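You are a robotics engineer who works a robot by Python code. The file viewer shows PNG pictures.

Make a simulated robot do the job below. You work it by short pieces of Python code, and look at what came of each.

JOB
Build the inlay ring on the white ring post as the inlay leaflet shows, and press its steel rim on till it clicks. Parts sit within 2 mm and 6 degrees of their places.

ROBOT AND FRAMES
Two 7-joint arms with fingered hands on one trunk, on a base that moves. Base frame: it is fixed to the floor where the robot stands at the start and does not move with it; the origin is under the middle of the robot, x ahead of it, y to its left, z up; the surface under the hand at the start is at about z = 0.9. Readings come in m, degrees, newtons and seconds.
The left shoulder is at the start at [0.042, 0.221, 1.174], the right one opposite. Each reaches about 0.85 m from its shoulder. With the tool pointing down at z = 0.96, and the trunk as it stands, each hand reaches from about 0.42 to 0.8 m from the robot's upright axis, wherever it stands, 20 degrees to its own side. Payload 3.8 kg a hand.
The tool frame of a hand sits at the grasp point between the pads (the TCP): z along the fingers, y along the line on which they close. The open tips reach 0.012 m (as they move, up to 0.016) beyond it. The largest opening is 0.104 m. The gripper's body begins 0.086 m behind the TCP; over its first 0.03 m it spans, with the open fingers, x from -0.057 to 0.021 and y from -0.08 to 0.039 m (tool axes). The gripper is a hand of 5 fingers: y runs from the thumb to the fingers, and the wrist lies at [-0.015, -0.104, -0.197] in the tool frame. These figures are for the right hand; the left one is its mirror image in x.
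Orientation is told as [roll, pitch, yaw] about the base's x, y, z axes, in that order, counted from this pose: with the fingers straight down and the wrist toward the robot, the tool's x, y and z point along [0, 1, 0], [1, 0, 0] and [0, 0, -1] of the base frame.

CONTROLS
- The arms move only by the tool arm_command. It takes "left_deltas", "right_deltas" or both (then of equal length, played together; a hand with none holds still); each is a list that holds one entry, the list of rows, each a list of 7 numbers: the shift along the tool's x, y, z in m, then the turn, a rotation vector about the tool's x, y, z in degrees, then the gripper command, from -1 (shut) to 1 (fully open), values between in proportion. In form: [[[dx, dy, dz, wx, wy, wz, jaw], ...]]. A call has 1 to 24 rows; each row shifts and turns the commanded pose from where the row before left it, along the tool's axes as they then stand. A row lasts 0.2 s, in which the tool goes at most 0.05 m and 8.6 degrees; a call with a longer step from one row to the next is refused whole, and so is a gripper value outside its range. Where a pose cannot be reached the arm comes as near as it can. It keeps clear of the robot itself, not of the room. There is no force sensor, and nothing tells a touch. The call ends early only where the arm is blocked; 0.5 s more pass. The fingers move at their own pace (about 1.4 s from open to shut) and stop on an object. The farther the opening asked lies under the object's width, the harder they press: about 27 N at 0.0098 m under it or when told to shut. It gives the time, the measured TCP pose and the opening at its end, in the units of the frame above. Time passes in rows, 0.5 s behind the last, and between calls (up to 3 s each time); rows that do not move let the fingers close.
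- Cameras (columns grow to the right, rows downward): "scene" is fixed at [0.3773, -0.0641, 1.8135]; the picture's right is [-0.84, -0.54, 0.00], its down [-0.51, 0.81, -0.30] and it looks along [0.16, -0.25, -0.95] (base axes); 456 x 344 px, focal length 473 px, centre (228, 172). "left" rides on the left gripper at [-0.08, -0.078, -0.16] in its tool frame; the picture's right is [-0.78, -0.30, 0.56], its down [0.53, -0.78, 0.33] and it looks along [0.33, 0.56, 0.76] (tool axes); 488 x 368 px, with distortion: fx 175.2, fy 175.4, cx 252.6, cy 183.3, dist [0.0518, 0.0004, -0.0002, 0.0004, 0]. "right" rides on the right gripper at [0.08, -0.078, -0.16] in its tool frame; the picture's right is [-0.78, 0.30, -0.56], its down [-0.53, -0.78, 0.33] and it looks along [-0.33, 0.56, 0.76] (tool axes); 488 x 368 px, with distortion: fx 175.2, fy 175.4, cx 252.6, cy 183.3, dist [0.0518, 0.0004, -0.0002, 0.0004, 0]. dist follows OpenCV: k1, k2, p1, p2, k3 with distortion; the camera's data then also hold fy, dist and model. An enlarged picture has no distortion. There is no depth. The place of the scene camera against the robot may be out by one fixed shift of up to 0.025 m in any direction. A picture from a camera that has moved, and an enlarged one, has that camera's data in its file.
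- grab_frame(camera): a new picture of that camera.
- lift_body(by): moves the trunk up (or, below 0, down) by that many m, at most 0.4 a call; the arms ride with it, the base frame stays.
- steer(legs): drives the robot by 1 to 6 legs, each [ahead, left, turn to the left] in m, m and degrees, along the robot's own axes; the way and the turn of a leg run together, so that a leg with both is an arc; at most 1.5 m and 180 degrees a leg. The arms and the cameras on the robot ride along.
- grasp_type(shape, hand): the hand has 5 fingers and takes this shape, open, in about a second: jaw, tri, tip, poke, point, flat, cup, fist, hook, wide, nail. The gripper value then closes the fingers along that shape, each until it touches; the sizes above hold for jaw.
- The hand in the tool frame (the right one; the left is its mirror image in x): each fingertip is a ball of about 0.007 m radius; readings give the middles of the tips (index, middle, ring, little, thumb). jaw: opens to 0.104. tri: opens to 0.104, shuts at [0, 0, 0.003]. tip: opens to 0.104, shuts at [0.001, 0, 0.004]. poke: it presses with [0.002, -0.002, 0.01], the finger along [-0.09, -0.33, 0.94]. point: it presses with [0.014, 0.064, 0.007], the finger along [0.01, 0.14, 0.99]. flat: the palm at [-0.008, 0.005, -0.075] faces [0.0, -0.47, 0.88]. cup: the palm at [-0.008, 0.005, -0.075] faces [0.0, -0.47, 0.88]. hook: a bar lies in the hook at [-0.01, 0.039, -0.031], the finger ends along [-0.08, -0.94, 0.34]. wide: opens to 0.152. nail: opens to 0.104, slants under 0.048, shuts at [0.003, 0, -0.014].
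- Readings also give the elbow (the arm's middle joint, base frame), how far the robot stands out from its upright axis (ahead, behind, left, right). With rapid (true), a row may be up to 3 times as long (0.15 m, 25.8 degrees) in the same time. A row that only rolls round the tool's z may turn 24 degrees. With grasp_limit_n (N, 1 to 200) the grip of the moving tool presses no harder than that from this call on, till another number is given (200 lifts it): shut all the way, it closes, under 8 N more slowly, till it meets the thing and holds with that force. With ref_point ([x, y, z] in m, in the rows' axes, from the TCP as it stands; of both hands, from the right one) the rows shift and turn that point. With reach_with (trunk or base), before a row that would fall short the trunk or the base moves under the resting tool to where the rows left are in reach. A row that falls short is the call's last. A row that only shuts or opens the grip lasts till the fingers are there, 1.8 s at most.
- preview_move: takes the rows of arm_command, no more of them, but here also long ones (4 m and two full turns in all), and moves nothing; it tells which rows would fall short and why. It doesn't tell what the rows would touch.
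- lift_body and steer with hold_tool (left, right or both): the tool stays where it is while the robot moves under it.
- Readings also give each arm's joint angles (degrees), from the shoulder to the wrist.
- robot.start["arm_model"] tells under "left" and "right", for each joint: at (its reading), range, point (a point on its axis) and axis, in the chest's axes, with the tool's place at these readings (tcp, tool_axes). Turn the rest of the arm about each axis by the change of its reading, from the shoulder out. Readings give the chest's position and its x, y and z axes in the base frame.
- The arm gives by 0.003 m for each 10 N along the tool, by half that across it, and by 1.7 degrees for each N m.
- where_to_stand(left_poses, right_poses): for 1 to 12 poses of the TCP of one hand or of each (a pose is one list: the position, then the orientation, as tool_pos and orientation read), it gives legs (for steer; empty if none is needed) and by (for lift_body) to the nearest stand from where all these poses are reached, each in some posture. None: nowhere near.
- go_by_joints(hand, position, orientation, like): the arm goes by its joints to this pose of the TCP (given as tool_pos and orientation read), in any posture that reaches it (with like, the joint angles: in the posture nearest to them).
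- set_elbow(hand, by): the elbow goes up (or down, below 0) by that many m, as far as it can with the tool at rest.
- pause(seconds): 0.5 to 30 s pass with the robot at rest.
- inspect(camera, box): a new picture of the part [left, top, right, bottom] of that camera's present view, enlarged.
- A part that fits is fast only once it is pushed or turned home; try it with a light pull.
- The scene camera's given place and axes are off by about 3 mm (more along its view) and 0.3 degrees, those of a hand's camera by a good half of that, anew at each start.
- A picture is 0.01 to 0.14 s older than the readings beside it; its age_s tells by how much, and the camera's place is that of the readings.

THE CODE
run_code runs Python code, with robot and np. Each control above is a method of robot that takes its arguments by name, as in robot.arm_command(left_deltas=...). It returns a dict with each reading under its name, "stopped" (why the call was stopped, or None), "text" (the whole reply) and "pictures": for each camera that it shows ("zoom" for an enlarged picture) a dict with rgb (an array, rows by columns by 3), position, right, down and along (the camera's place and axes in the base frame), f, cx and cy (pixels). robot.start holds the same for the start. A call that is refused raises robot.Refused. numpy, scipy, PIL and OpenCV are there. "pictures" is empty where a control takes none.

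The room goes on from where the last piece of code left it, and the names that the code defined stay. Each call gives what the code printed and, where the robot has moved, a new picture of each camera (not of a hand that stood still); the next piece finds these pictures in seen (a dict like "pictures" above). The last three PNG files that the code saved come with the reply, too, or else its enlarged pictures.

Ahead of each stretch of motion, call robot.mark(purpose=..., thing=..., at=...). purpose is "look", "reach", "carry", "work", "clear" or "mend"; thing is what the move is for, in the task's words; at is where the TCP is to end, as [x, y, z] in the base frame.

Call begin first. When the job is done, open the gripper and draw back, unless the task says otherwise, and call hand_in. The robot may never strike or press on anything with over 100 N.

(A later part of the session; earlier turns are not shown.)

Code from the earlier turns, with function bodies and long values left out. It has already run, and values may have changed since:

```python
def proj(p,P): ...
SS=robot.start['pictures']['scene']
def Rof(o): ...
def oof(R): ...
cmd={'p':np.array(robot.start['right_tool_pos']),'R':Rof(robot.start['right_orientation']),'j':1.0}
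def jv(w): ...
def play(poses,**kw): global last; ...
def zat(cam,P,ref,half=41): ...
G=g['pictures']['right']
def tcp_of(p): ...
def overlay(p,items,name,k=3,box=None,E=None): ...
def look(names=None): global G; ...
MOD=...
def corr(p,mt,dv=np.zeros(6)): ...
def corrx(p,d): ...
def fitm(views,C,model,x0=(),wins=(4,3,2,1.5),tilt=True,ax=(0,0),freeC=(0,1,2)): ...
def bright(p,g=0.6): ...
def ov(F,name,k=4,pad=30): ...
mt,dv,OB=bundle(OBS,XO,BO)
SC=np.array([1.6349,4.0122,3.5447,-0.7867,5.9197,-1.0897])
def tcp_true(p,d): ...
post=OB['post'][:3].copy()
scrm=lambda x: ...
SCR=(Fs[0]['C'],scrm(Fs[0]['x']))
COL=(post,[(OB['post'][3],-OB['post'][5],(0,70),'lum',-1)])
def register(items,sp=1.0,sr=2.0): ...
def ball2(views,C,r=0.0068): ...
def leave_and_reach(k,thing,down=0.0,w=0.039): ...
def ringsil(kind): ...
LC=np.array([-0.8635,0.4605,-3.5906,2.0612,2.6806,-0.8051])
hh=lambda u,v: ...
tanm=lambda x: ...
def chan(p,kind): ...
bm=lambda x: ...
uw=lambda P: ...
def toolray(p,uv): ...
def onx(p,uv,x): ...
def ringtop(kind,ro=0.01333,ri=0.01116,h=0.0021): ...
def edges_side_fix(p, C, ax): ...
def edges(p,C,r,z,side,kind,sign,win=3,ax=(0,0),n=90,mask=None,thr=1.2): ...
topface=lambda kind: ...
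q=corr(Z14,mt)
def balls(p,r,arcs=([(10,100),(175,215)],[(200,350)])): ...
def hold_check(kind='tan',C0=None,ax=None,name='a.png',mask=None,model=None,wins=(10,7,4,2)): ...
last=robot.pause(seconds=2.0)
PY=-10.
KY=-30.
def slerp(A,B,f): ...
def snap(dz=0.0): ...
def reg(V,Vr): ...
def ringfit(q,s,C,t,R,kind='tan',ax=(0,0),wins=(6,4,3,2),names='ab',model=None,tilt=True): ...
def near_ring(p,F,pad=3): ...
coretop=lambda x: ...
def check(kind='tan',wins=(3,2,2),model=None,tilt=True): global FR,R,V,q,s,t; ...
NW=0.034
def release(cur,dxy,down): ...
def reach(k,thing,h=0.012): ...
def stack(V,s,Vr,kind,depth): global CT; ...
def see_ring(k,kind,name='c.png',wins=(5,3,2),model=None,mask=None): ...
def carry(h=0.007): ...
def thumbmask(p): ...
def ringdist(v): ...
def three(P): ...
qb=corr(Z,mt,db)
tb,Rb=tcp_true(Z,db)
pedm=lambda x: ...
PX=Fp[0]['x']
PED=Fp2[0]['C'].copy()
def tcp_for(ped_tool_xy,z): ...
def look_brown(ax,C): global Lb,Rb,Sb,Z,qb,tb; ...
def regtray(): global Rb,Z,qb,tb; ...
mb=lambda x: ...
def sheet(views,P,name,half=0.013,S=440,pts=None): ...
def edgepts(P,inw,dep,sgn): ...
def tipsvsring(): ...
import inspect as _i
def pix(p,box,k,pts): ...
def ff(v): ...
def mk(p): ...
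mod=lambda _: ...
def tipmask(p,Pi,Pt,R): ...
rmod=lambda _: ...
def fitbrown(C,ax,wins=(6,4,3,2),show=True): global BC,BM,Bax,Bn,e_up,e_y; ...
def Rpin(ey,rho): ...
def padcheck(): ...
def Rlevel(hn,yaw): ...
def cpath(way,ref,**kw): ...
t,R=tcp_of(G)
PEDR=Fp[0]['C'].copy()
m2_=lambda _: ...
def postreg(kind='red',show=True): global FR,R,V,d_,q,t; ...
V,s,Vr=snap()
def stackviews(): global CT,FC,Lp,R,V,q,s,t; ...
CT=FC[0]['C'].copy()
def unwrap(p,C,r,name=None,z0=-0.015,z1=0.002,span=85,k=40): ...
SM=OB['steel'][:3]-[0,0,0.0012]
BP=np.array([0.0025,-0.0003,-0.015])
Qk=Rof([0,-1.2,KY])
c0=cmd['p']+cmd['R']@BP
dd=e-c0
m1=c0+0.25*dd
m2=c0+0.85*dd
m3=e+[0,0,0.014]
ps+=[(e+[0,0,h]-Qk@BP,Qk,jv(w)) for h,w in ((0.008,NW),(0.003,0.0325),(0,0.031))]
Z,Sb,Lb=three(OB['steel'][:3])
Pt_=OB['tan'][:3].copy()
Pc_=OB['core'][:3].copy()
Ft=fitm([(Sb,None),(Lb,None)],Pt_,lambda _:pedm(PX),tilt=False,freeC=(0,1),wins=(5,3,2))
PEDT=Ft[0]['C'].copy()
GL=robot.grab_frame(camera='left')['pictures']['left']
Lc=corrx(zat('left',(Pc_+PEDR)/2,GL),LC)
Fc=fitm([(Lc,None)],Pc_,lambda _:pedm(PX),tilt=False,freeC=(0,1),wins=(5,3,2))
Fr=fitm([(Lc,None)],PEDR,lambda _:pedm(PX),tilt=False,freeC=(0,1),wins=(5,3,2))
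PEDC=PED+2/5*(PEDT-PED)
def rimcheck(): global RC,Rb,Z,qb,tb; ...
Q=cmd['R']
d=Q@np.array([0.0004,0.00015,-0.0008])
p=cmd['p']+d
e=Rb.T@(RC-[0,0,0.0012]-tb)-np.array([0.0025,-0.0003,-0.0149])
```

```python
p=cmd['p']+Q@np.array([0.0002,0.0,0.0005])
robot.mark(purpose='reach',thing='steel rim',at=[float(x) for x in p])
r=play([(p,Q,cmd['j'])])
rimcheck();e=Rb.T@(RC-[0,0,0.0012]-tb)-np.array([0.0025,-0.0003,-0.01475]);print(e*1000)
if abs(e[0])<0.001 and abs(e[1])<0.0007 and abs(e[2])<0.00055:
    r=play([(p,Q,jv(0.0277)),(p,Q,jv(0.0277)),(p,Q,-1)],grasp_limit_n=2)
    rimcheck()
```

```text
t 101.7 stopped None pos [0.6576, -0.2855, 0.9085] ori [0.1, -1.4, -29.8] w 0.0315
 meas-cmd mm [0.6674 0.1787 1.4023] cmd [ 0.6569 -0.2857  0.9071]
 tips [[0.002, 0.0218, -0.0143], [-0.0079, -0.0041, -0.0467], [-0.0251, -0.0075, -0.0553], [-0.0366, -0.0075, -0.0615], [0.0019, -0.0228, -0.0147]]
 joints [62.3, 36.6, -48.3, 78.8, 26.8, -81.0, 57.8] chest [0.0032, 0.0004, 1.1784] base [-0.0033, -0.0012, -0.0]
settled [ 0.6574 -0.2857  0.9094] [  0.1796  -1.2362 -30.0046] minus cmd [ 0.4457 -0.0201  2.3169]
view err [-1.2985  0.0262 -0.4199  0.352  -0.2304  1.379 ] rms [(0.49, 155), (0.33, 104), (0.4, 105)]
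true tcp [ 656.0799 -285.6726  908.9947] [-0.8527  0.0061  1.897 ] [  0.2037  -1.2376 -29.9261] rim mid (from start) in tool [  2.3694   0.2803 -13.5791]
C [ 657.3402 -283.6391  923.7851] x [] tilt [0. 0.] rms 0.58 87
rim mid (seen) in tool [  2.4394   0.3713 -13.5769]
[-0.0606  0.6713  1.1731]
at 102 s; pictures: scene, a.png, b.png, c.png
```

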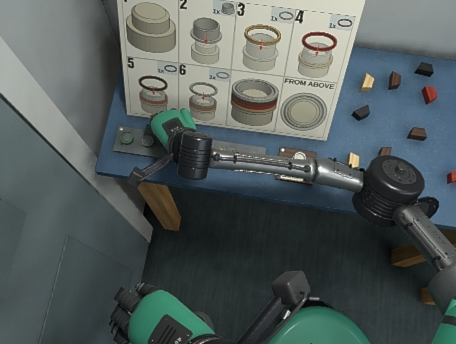

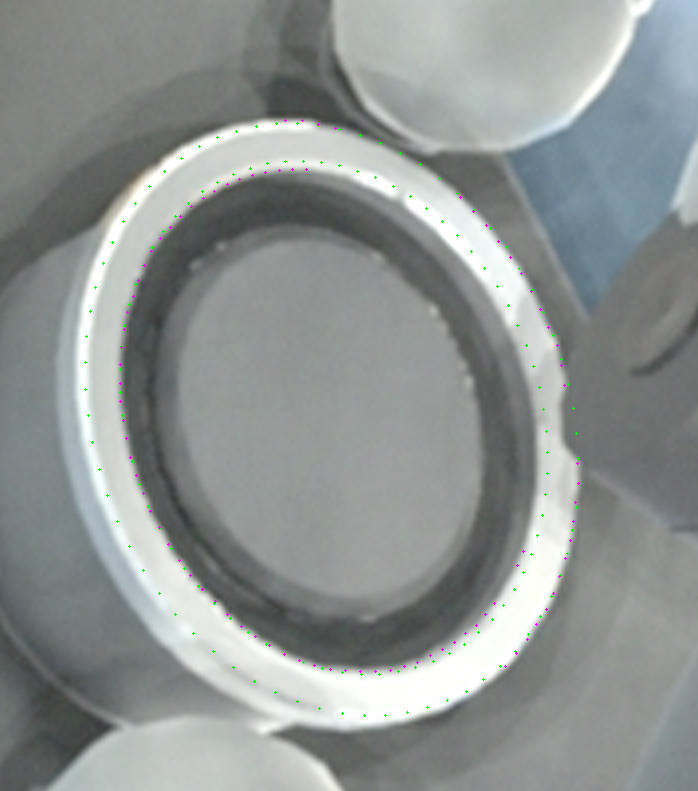

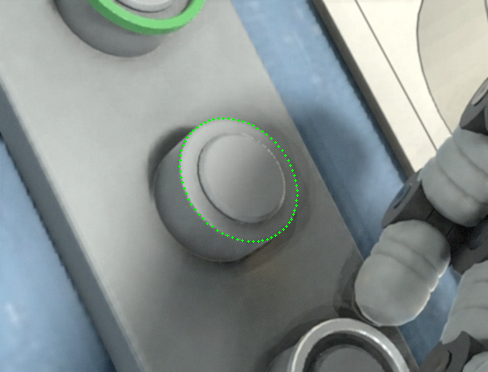

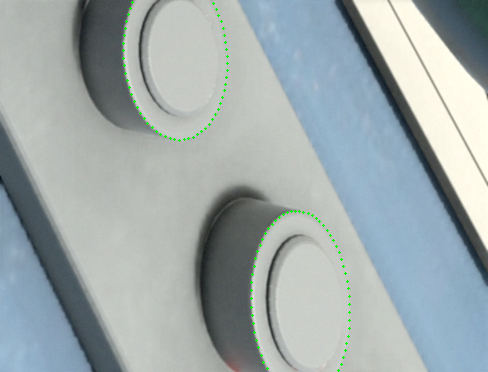

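```python
p=cmd['p']+Q@np.array([0.0,0.0005,0.0011])
robot.mark(purpose='reach',thing='steel rim',at=[float(x) for x in p])
r=play([(p,Q,cmd['j']),(p,Q,cmd['j'])])
rimcheck();e=Rb.T@(RC-[0,0,0.0012]-tb)-np.array([0.0025,-0.0003,-0.01475]);print(e*1000)
if abs(e[0])<0.0011 and abs(e[1])<0.0008 and abs(e[2])<0.0007:
    r=play([(p,Q,jv(0.0277)),(p,Q,jv(0.0277)),(p,Q,-1)],grasp_limit_n=2)
    rimcheck()
```

```text
t 102.2 stopped None pos [0.6589, -0.2856, 0.9078] ori [0.1, -1.4, -29.8] w 0.0315
 meas-cmd mm [1.5145 0.3401 1.7916] cmd [ 0.6574 -0.2859  0.906 ]
 tips [[0.002, 0.0218, -0.0143], [-0.0079, -0.0041, -0.0467], [-0.0251, -0.0075, -0.0553], [-0.0366, -0.0075, -0.0615], [0.0019, -0.0228, -0.0147]]
 joints [62.3, 36.5, -48.3, 78.3, 26.8, -80.6, 57.7] chest [0.0032, 0.0003, 1.1784] base [-0.0033, -0.0012, -0.0]
settled [ 0.6591 -0.2874  0.9065] [  0.1924  -1.3146 -29.7234] minus cmd [ 1.7407 -1.4828  0.5004]
view err [-1.9741  0.7343  0.6465  0.5502  0.2257 -2.5242] rms [(0.47, 147), (0.35, 90), (0.4, 109)]
true tcp [ 657.1521 -286.6886  907.1554] [-0.2334 -0.7485  1.147 ] [  0.2133  -1.2877 -29.8685] rim mid (from start) in tool [  2.7257  -1.0996 -15.4482]
C [ 657.2687 -283.6542  923.7851] x [] tilt [0. 0.] rms 0.45 89
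rim mid (seen) in tool [  2.747   -1.063  -15.4473]
[ 0.247  -0.763  -0.6973]
t 103.7 stopped None pos [0.6588, -0.2855, 0.9078] ori [0.1, -1.4, -29.8] w 0.0232
 meas-cmd mm [1.4145 0.4401 1.7916] cmd [ 0.6574 -0.2859  0.906 ]
 tips [[0.0031, 0.0191, -0.0135], [-0.009, -0.0039, -0.0507], [-0.0251, -0.0071, -0.0585], [-0.0364, -0.0079, -0.0645], [0.0015, -0.0199, -0.0151]]
 joints [62.3, 36.6, -48.3, 78.3, 26.8, -80.6, 57.7] chest [0.0032, 0.0003, 1.1784] base [-0.0033, -0.0012, -0.0]
settled [ 0.659  -0.2873  0.9065] [  0.1988  -1.3208 -29.7336] minus cmd [ 1.645  -1.3814  0.5003]
view err [-1.9731  0.6885  0.6878  0.5378  0.1997 -2.5427] rms [(0.44, 161), (0.28, 87), (0.32, 113)]
true tcp [ 657.0574 -286.633   907.1966] [-0.3281 -0.6929  1.1881] [  0.2199  -1.2956 -29.8797] rim mid (from start) in tool [  2.726   -0.9891 -15.4045]
C [ 657.6107 -283.7458  923.7851] x [] tilt [0. 0.] rms 0.39 68
rim mid (seen) in tool [  2.8382  -0.6105 -15.3955]
at 104 s; pictures: scene, right, a.png, b.png, c.png
```

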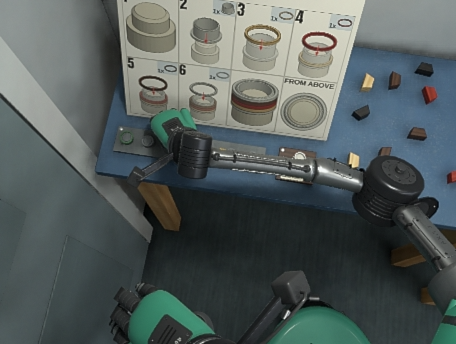

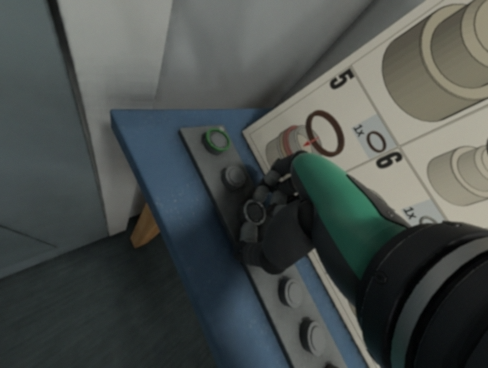

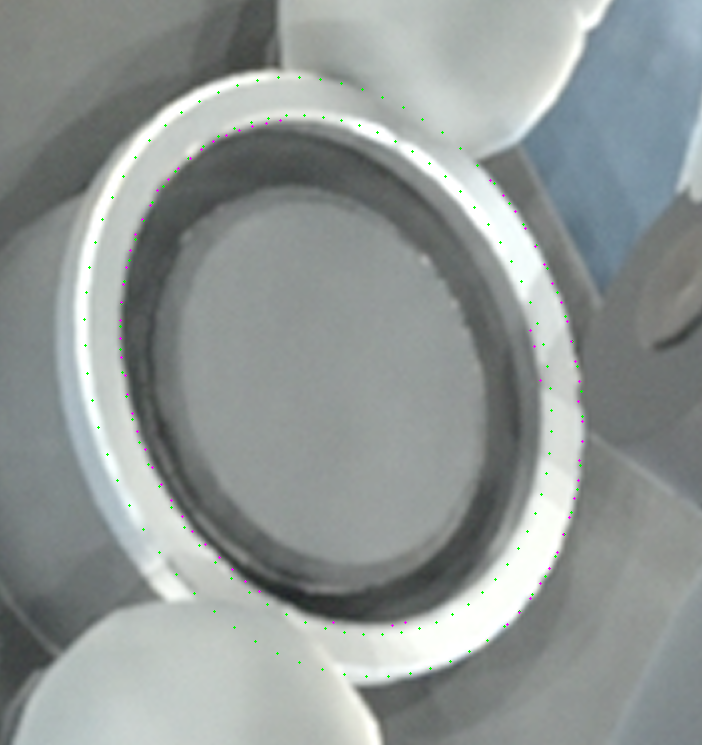

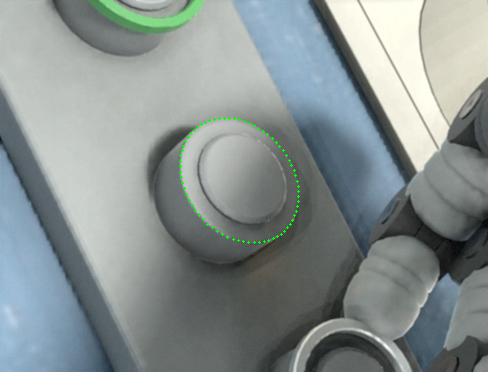

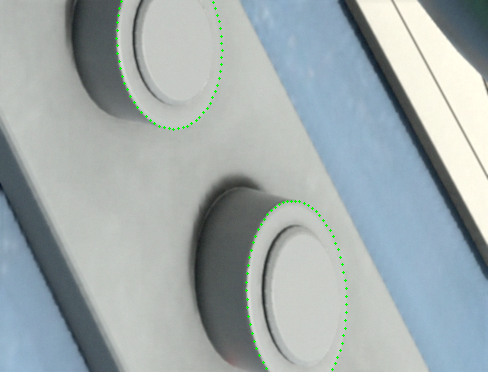

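```python
hm=Rb.T@(RC-[0,0,0.0012]-tb);hn=Rb.T@np.array([0,0,1.]);Zg=Z
p0=cmd['p'].copy()
robot.mark(purpose='carry',thing='steel rim',at=[float(x) for x in p0+[0,0,0.006]])
r=play([(p0+[0,0,h],Q,-1) for h in (0.0015,0.004,0.006)])
smod=lambda _:[(0.01304,0,(95,180),'lum',-1),(0.0112,0,(0,80),'lum',1)]
def rimheld(name='a.png',wins=(5,3,2)):
    look();t,R=tcp_of(G);Z=zat('right',t+R@np.array([0.0015,-0.0007,-0.0087]),G);t,R=tcp_true(Z,np.zeros(6));q=corr(Z,mt,np.zeros(6))
    overlay(bright(q,0.8),[(t+R@hm,0.01304,0.0012),(t+R@hm,0.0113,0.0012)],name,4,box=(150,50,370,290));return Z
Z1=rimheld()
```

```text
t 104.6 stopped None pos [0.6579, -0.2858, 0.9151] ori [0.2, -1.4, -29.8] w 0.0231
 meas-cmd mm [0.5145 0.1401 3.0916] cmd [ 0.6574 -0.2859  0.912 ]
 tips [[0.0022, 0.0183, -0.0138], [-0.009, -0.0039, -0.0507], [-0.0251, -0.0071, -0.0585], [-0.0356, -0.0087, -0.0656], [0.0015, -0.0199, -0.0151]]
 joints [62.7, 36.5, -48.1, 78.6, 26.9, -81.3, 57.4] chest [0.0032, 0.0003, 1.1784] base [-0.0033, -0.0012, -0.0]
settled [ 0.6574 -0.2856  0.9135] [  0.1638  -1.3278 -29.8534] minus cmd [-0.0188  0.3591  1.4595]
at 105 s; pictures: scene, right, a.png
```

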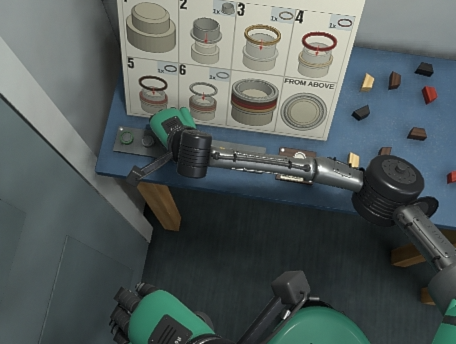

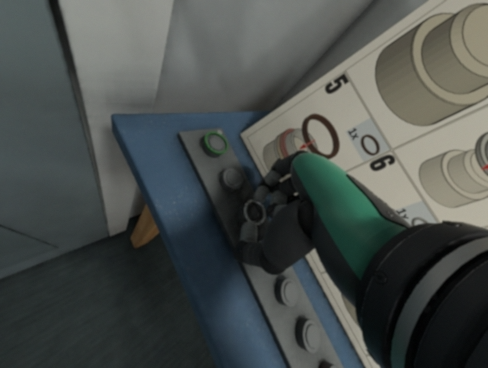

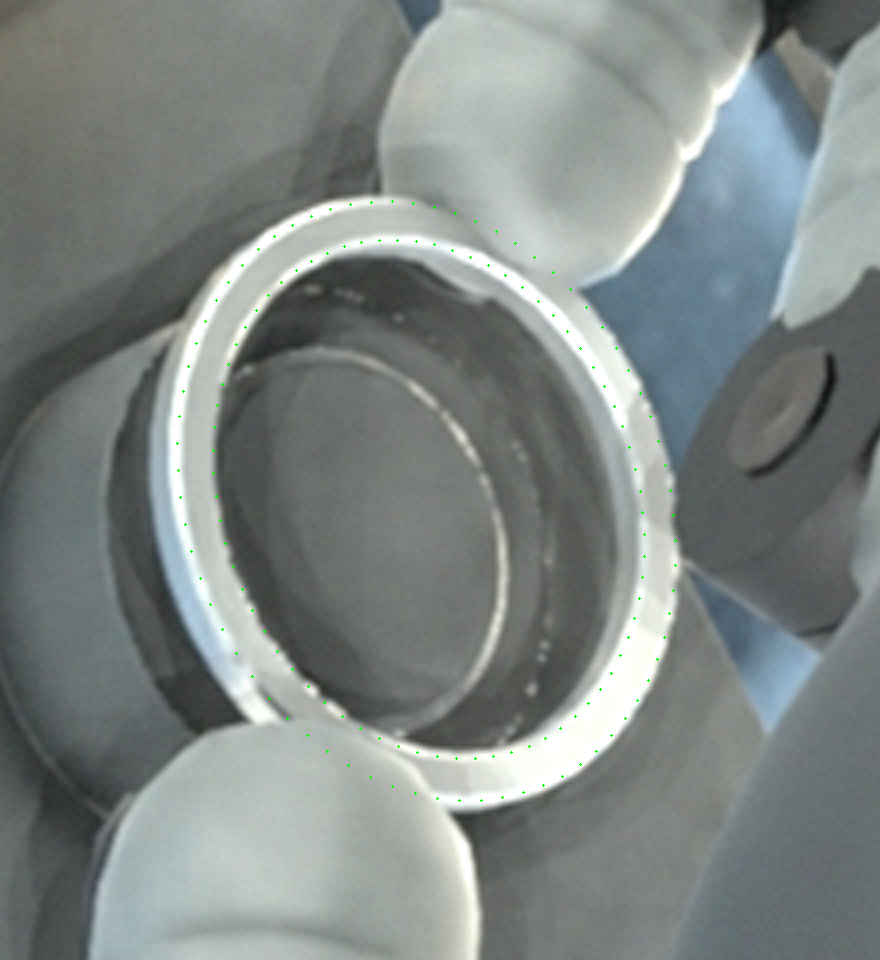

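```python
Qp=Rlevel(hn,PY);c0=cmd['p']+cmd['R']@hm
hov=CT+[0,0,0.0055]-np.array([0.0004,-0.0007,0.0013]);dd=hov-c0;L=np.linalg.norm(dd[:2]);zt=CT[2]+0.017
m1=c0+[0,0,0.010];m2=c0+0.25*dd;m2[2]=c0[2]+0.032;m3=c0+0.7*dd;m3[2]=zt;m4=hov-dd*(0.007/L);m4[2]=zt-0.004
ps=cpath([(m1,cmd['R'],-1),(m2,slerp(cmd['R'],Qp,0.25),-1),(m3,slerp(cmd['R'],Qp,0.75),-1),(m4,Qp,-1),(hov+[0,0,0.002],Qp,-1)],hm,vmax=0.022,wmax=5)
ps.append((hov-Qp@hm,Qp,-1));print(len(ps))
robot.mark(purpose='carry',thing='steel rim',at=[float(x) for x in ps[-1][0]])
r=play(ps)
def stackviews():
    global V,s,q,t,R
    look();t,R=tcp_of(G)
    V=zat('right',CT-[0,0,0.002],G);Vp=zat('right',(PED+PEDR)/2,G)
    s=corrx(zat('scene',post+[0.004,-0.003,0.012],SS,38),SC)
    d=register([(V,COL,thumbmask(V)),(V,SCR,None),(Vp,(PED,pedm(PX)),None),(Vp,(PEDR,pedm(PX)),None)]);q=corr(V,mt,d);t,R=tcp_true(V,d)
    print('true tcp',t*1000,(t-cmd['p'])*1000,oof(R))
def two(items,h=0.021,C=None):
    for p,n in ((q,'a'),(s,'b')):
        u,v=proj(p,CT if C is None else C)[0];hh=h*p['f']/np.linalg.norm(CT-p['position']);k=int(round(480/hh))
        overlay(bright(p,0.7),items,n+'.png',k,box=(u-hh,v-hh,u+hh,v+hh))
stackviews();M=t+R@hm;print('rim mid - CT by hand pose',(M-CT)*1000)
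two([(M,0.01304,0.0012),(M,0.0113,0.0012)],C=M)
```

```text
17
t 108.3 stopped None pos [0.4181, -0.3889, 0.9484] ori [0.2, -1.4, -10.1] w 0.0233
 meas-cmd mm [1.7545 0.6149 1.0068] cmd [ 0.4163 -0.3895  0.9474]
 tips [[0.0022, 0.0183, -0.0138], [-0.009, -0.0039, -0.0507], [-0.0251, -0.0071, -0.0585], [-0.0356, -0.0087, -0.0656], [0.0015, -0.0199, -0.0151]]
 joints [36.5, 110.0, -43.7, 130.8, 62.0, -42.8, 57.5] chest [0.0031, 0.0003, 1.1782] base [-0.0033, -0.0012, -0.0]
settled [ 0.4193 -0.3899  0.9483] [  0.1989  -1.2781 -10.2063] minus cmd [ 2.9644 -0.3951  0.9543]
view err [-1.2964 -0.2966 -0.1154  1.8621 -2.24   -0.5841] rms [(0.14, 32), (0.7, 85), (0.31, 140), (0.61, 130)]
true tcp [ 418.0136 -390.2067  948.2321] [ 1.668  -0.6917  0.8389] [  0.3267  -1.3854 -10.2427]
rim mid - CT by hand pose [ 1.2514 -0.0137  5.0425]
at 108 s; pictures: scene, right, a.png, b.png
```

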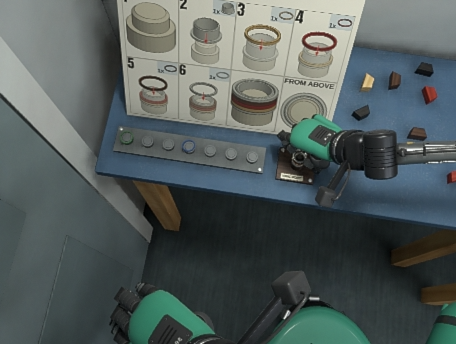

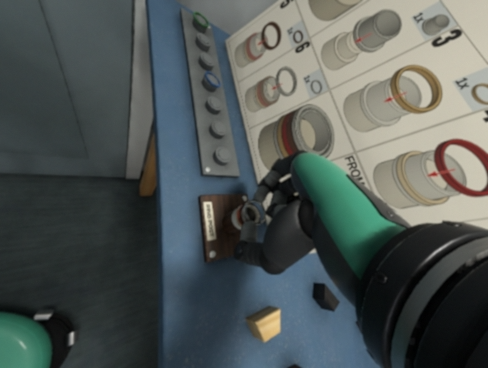

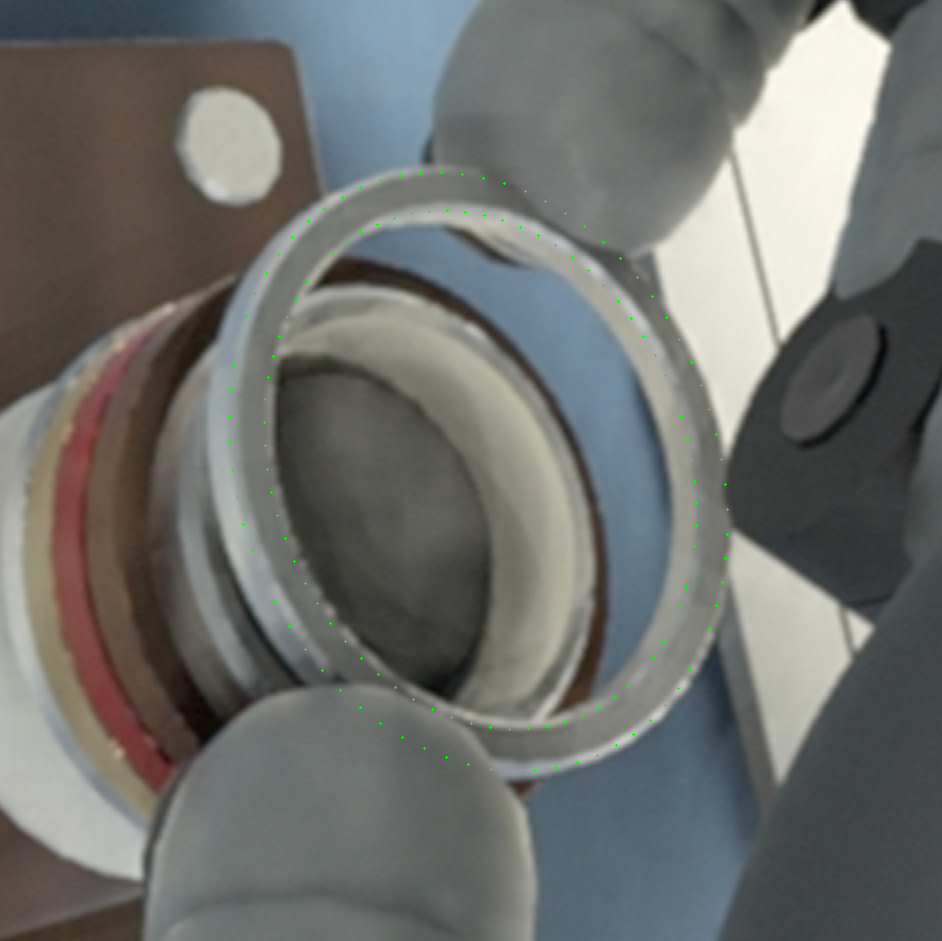

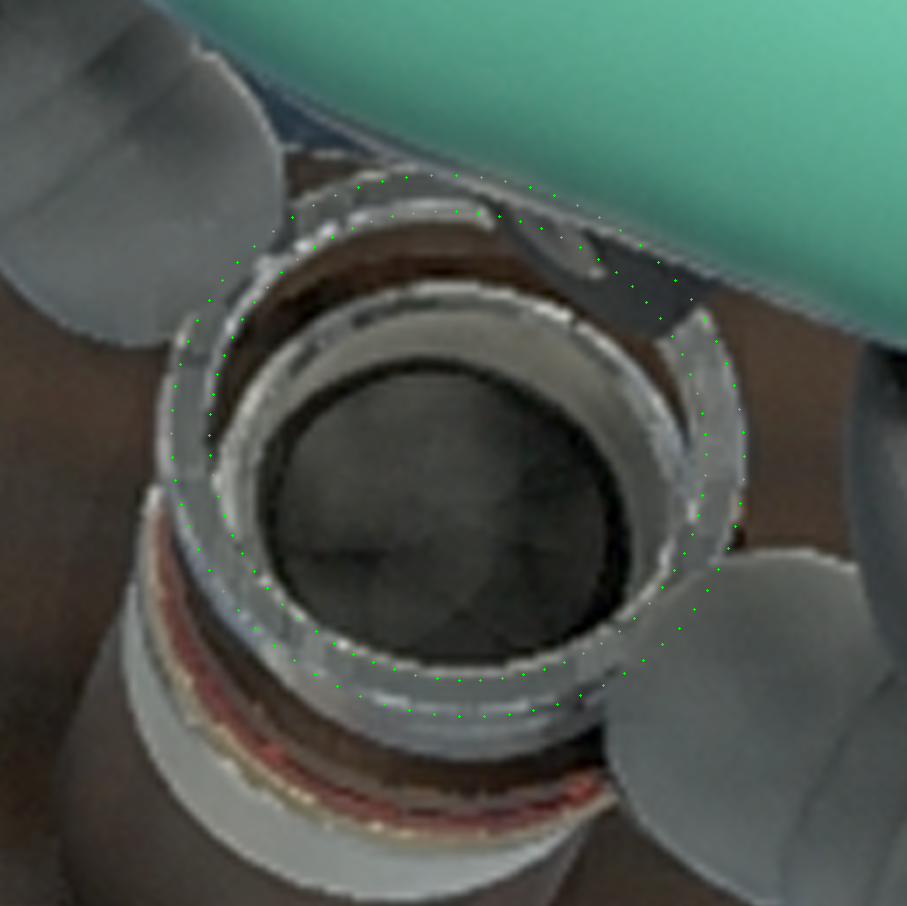

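```python
tp=np.array(last['right_fingertips']);Pi=t+R@tp[0];Pt=t+R@tp[4]
sm=tipmask(s,Pi,Pt,R);u0,v0=proj(s,M)[0]
smask=lambda uv: sm(uv) or (uv[0]-u0>-2 and uv[1]-v0<-18)
rimm=lambda _:[(0.0132,-0.0001,(80,180),'lum',-1),(0.0111,-0.0002,(0,80),'lum',1),(0.0111,-0.0021,(125,180),'lum',1)]
FR=fitm([(q,tipmask(q,Pi,Pt,R)),(s,smask)],M+[0,0,0.0012],rimm,wins=(3,2,2),tilt=True)
ov(FR[0],'a.png',5);ov(FR[1],'b.png',7)
print('rim top - CT',(FR[0]['C']-CT)*1000,'mid in tool',R.T@(FR[0]['C']-[0,0,0.0012]-t)*1000,hm*1000)
FC=fitm([(q,None),(s,None)],CT,lambda _:[(0.0105,0,(125,180),'lum',-1)],wins=(3,2,2),tilt=False,freeC=(0,1));print((FC[0]['C']-CT)*1000);ov(FC[1],'c.png',7)
```

```text
C [ 417.9449 -387.7457  964.7384] x [] tilt [-0.5461 -0.0049] rms 0.23 150
rim top - CT [ 1.6609 -0.4341  6.1566] mid in tool [  2.4968  -0.1349 -15.3   ] [  2.8382  -0.6105 -15.3955]
C [ 416.1567 -387.4422  958.5817] x [] tilt [0. 0.] rms 0.8 54
[-0.1273 -0.1306  0.    ]
at 108 s; pictures: a.png, b.png, c.png
```

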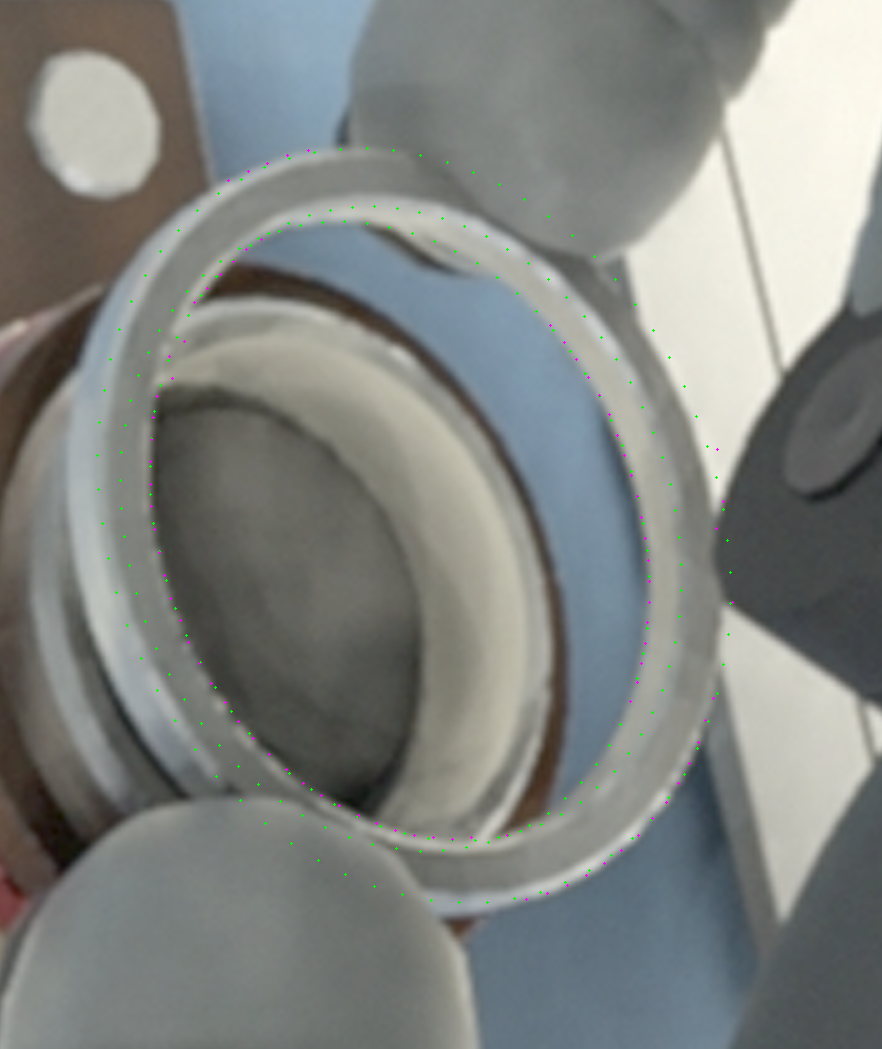

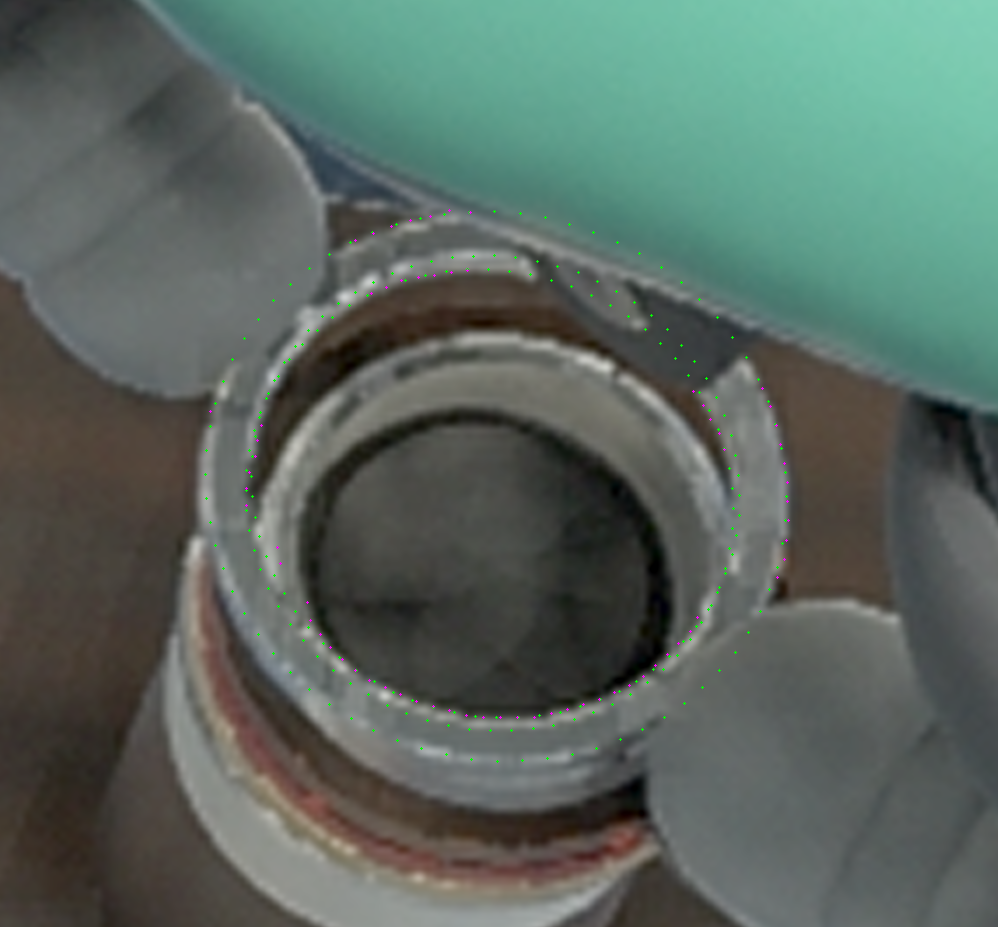

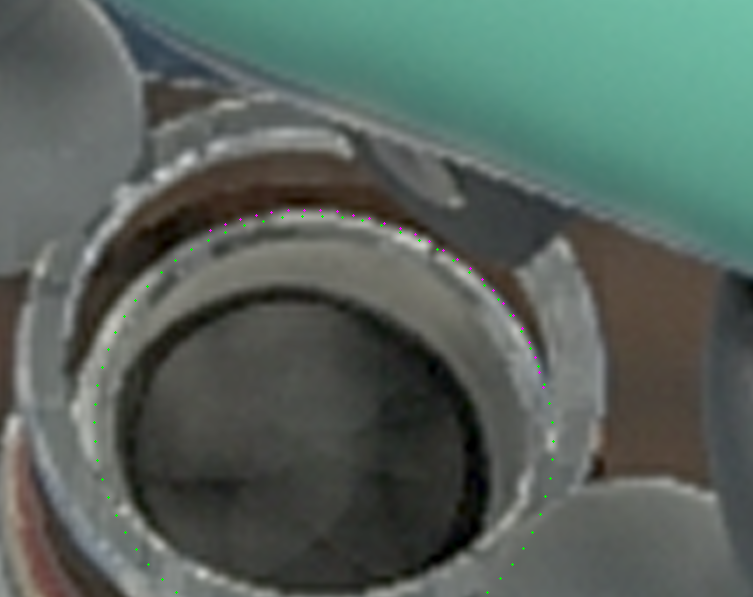

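```python
hm=R.T@(FR[0]['C']-[0,0,0.0012]-t)
def rimfit(C=None,ax=(0,0),wins=(3,2,2)):
    global FR,M
    stackviews();M=t+R@hm;print('rim top - CT by hand pose',(M+[0,0,0.0012]-CT)*1000)
    tp=np.array(last['right_fingertips']);Pi=t+R@tp[0];Pt=t+R@tp[4]
    sm=tipmask(s,Pi,Pt,R);u0,v0=proj(s,M)[0]
    smask=lambda uv: sm(uv) or (uv[0]-u0>-2 and uv[1]-v0<-18)
    FR=fitm([(q,tipmask(q,Pi,Pt,R)),(s,smask)],M+[0,0,0.0012] if C is None else C,lambda _:[(0.0132,-0.0001,(80,180),'rgb',0),(0.0111,-0.0002,(0,80),'lum',1)],wins=wins,tilt=True,ax=ax)
    print('rim top - CT',(FR[0]['C']-CT)*1000,'mid in tool',R.T@(FR[0]['C']-[0,0,0.0012]-t)*1000)
    two([(M,0.0132,0.0011),(CT,0.00934,0)])
d=np.array([-0.0015,0.0004,-0.0028]);p0=cmd['p'].copy();Q=cmd['R']
robot.mark(purpose='carry',thing='steel rim',at=[float(x) for x in p0+d])
r=play([(p0+d*[0.8,0.8,0.35],Q,-1),(p0+d*[1,1,0.75],Q,-1),(p0+d,Q,-1)])
rimfit()
```

```text
t 109.2 stopped None pos [0.416, -0.3894, 0.9453] ori [0.2, -1.3, -10.1] w 0.0233
 meas-cmd mm [ 1.1545 -0.2851  0.7068] cmd [ 0.4148 -0.3891  0.9446]
 tips [[0.0022, 0.0183, -0.0138], [-0.009, -0.0039, -0.0507], [-0.0251, -0.0071, -0.0585], [-0.0356, -0.0087, -0.0656], [0.0015, -0.0199, -0.0151]]
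 joints [36.5, 110.3, -44.4, 131.2, 61.2, -42.4, 58.1] chest [0.0033, 0.0002, 1.1781] base [-0.0033, -0.0012, -0.0]
settled [ 0.4161 -0.3897  0.945 ] [  0.2035  -1.0505 -10.1753] minus cmd [ 1.2984 -0.5355  0.4233]
view err [-0.4387 -0.1485  0.2562  1.4632 -3.5904 -1.6542] rms [(0.13, 29), (0.27, 83), (0.3, 147), (0.59, 132)]
true tcp [ 415.7051 -389.7989  945.2727] [ 0.8596 -0.684   0.6795] [  0.3225  -1.2381 -10.2725]
rim top - CT by hand pose [-0.6073 -0.0323  3.1983]
C [ 415.7834 -387.4221  961.6537] x [] tilt [-0.5632  0.6479] rms 0.42 120
rim top - CT [-0.5006 -0.1105  3.072 ] mid in tool [  2.4381  -0.0187 -15.1714]
at 109 s; pictures: scene, right, a.png, b.png
```

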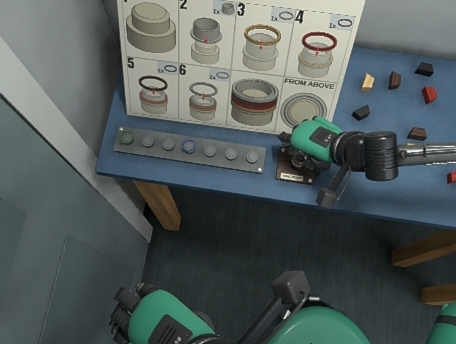

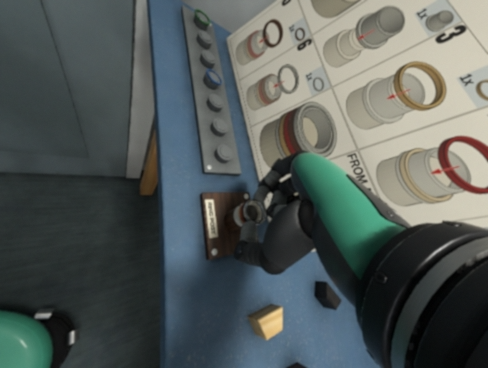

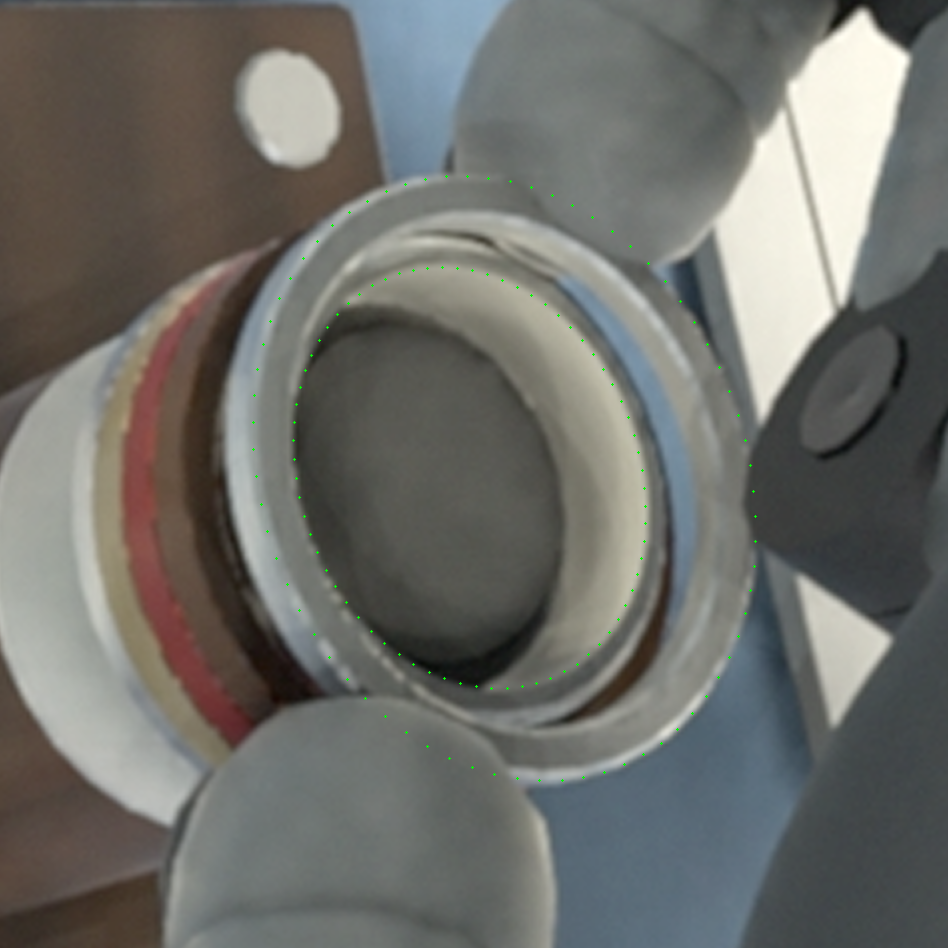

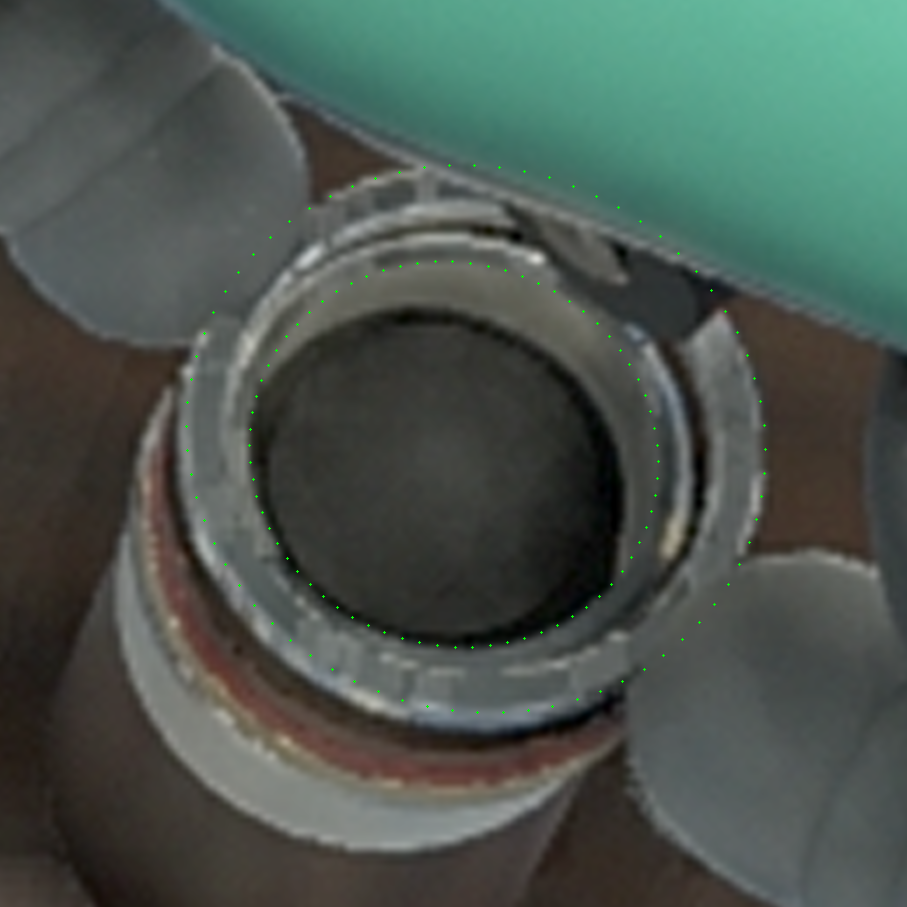

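```python
d=np.array([0.00055,0.00005,-0.0018]);p0=cmd['p'].copy();Q=cmd['R']
robot.mark(purpose='carry',thing='steel rim',at=[float(x) for x in p0+d])
r=play([(p0+d*[1,1,f],Q,-1) for f in (0.1,0.35,0.6,0.8,1)])
rimfit()
```

```text
t 110.5 stopped None pos [0.4168, -0.3879, 0.9466] ori [0.1, -1.4, -10.2] w 0.0217
 meas-cmd mm [1.4045 1.1649 3.8068] cmd [ 0.4154 -0.3891  0.9428]
 tips [[0.0025, 0.0167, -0.0135], [-0.009, -0.0039, -0.0507], [-0.0251, -0.0071, -0.0585], [-0.037, -0.0071, -0.0652], [0.0015, -0.0199, -0.0151]]
 joints [36.4, 110.0, -44.2, 131.1, 61.0, -42.5, 58.2] chest [0.0031, 0.0004, 1.1782] base [-0.0033, -0.0012, -0.0]
settled [ 0.4174 -0.3901  0.9449] [  0.2484  -1.218  -10.2496] minus cmd [ 2.0066 -1.0301  2.0991]
view err [-0.7521  0.5601  0.44    1.0193 -2.3105 -0.5059] rms [(0.11, 29), (0.29, 82), (0.32, 149), (0.58, 131)]
true tcp [ 416.65   -389.5349  945.3323] [ 1.2544 -0.47    2.5391] [  0.3295  -1.3379 -10.2804]
rim top - CT by hand pose [0.3113 0.2347 3.2574]
C [ 416.0253 -386.7995  961.8481] x [] tilt [ 3.9587 -5.2678] rms 0.57 94
rim top - CT [-0.2587  0.5121  3.2663] mid in tool [  2.6681  -0.7449 -15.3222]
at 110 s; pictures: scene, a.png, b.png
```

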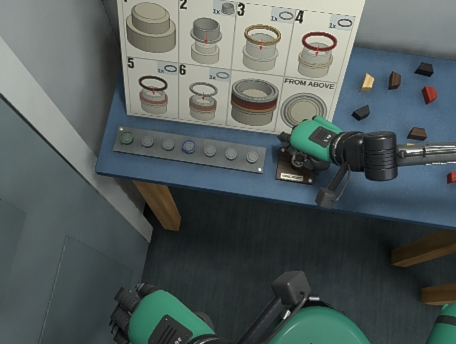

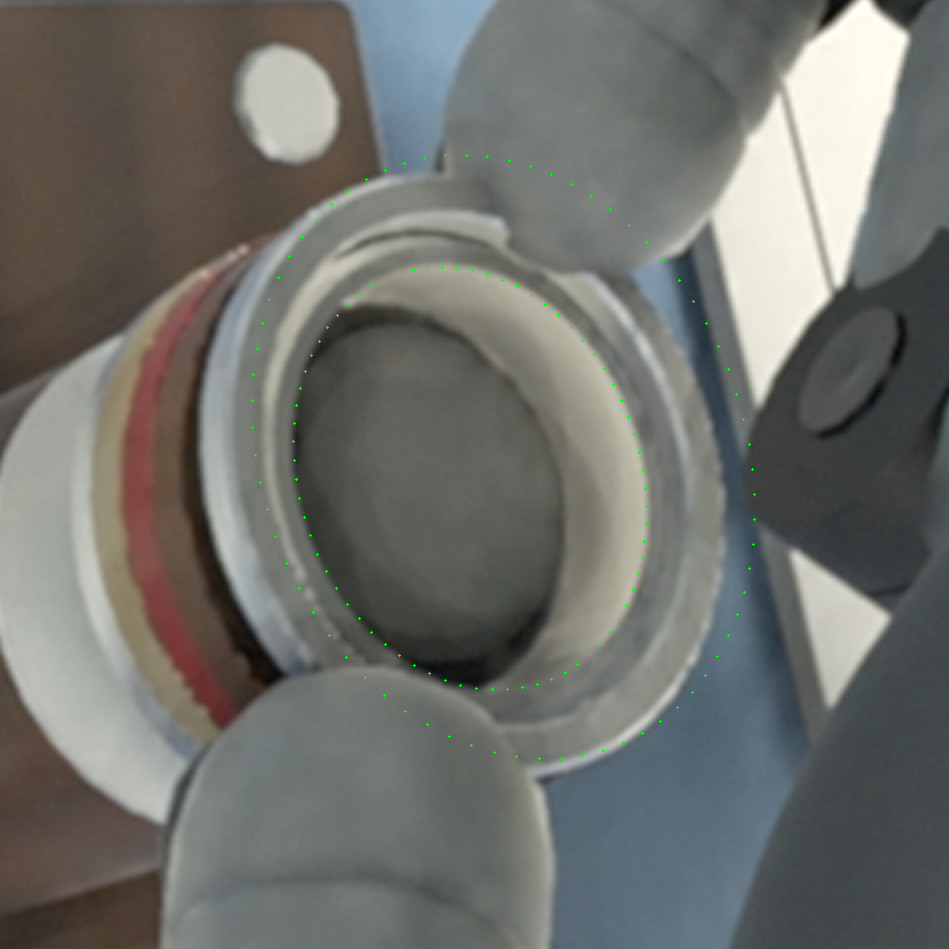

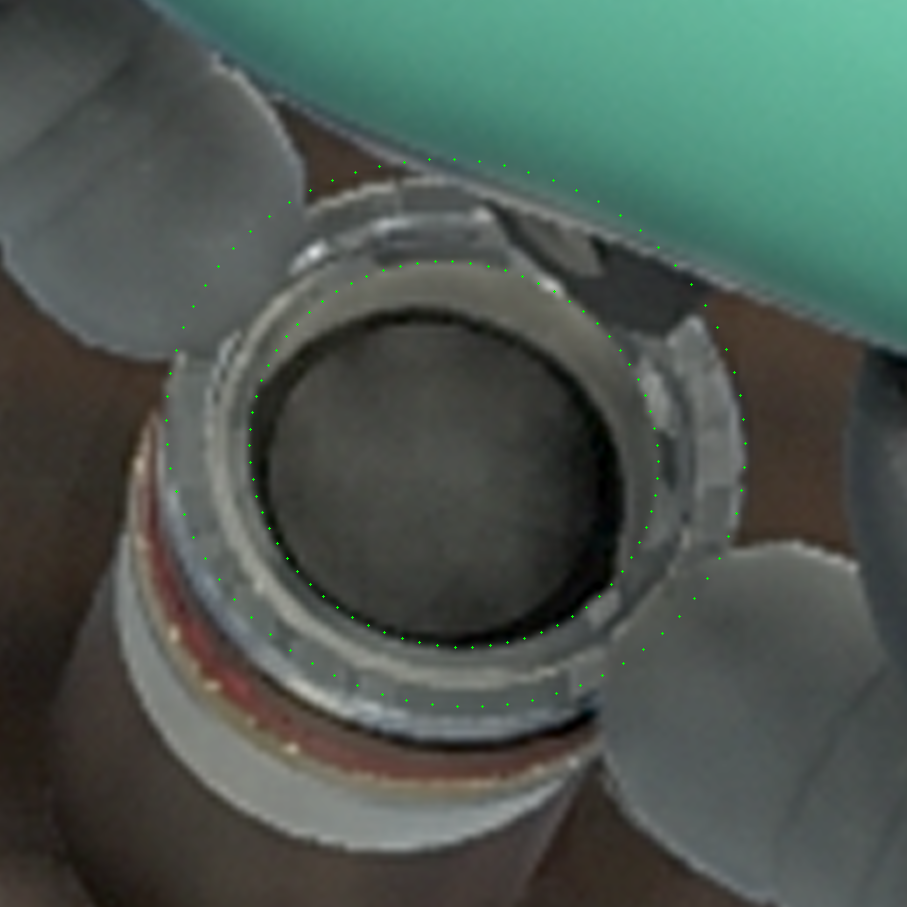

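```python
tp=np.array(last['right_fingertips']);Pi=t+R@tp[0];Pt=t+R@tp[4]
sm=tipmask(s,Pi,Pt,R);u0,v0=proj(s,CT)[0]
smask=lambda uv: sm(uv) or (uv[0]-u0>-2 and uv[1]-v0<-20)
FR=fitm([(q,tipmask(q,Pi,Pt,R)),(s,smask)],CT+[0,0,0.0013],lambda _:[(0.0132,-0.0001,(85,180),'rgb',0),(0.0133,-0.0022,(0,70),'lum',-1)],wins=(4,3,2,2),tilt=True)
print('rim top - CT',(FR[0]['C']-CT)*1000);ov(FR[0],'a.png',5);ov(FR[1],'b.png',7)
unwrap(q,CT,0.01333,'c.png',z0=-0.014,z1=0.004)
```

```text
C [ 416.3182 -387.1539  959.8346] x [] tilt [0.5342 0.4292] rms 0.19 98
rim top - CT [0.0342 0.1577 1.2529]
at 110 s; pictures: a.png, b.png, c.png
```

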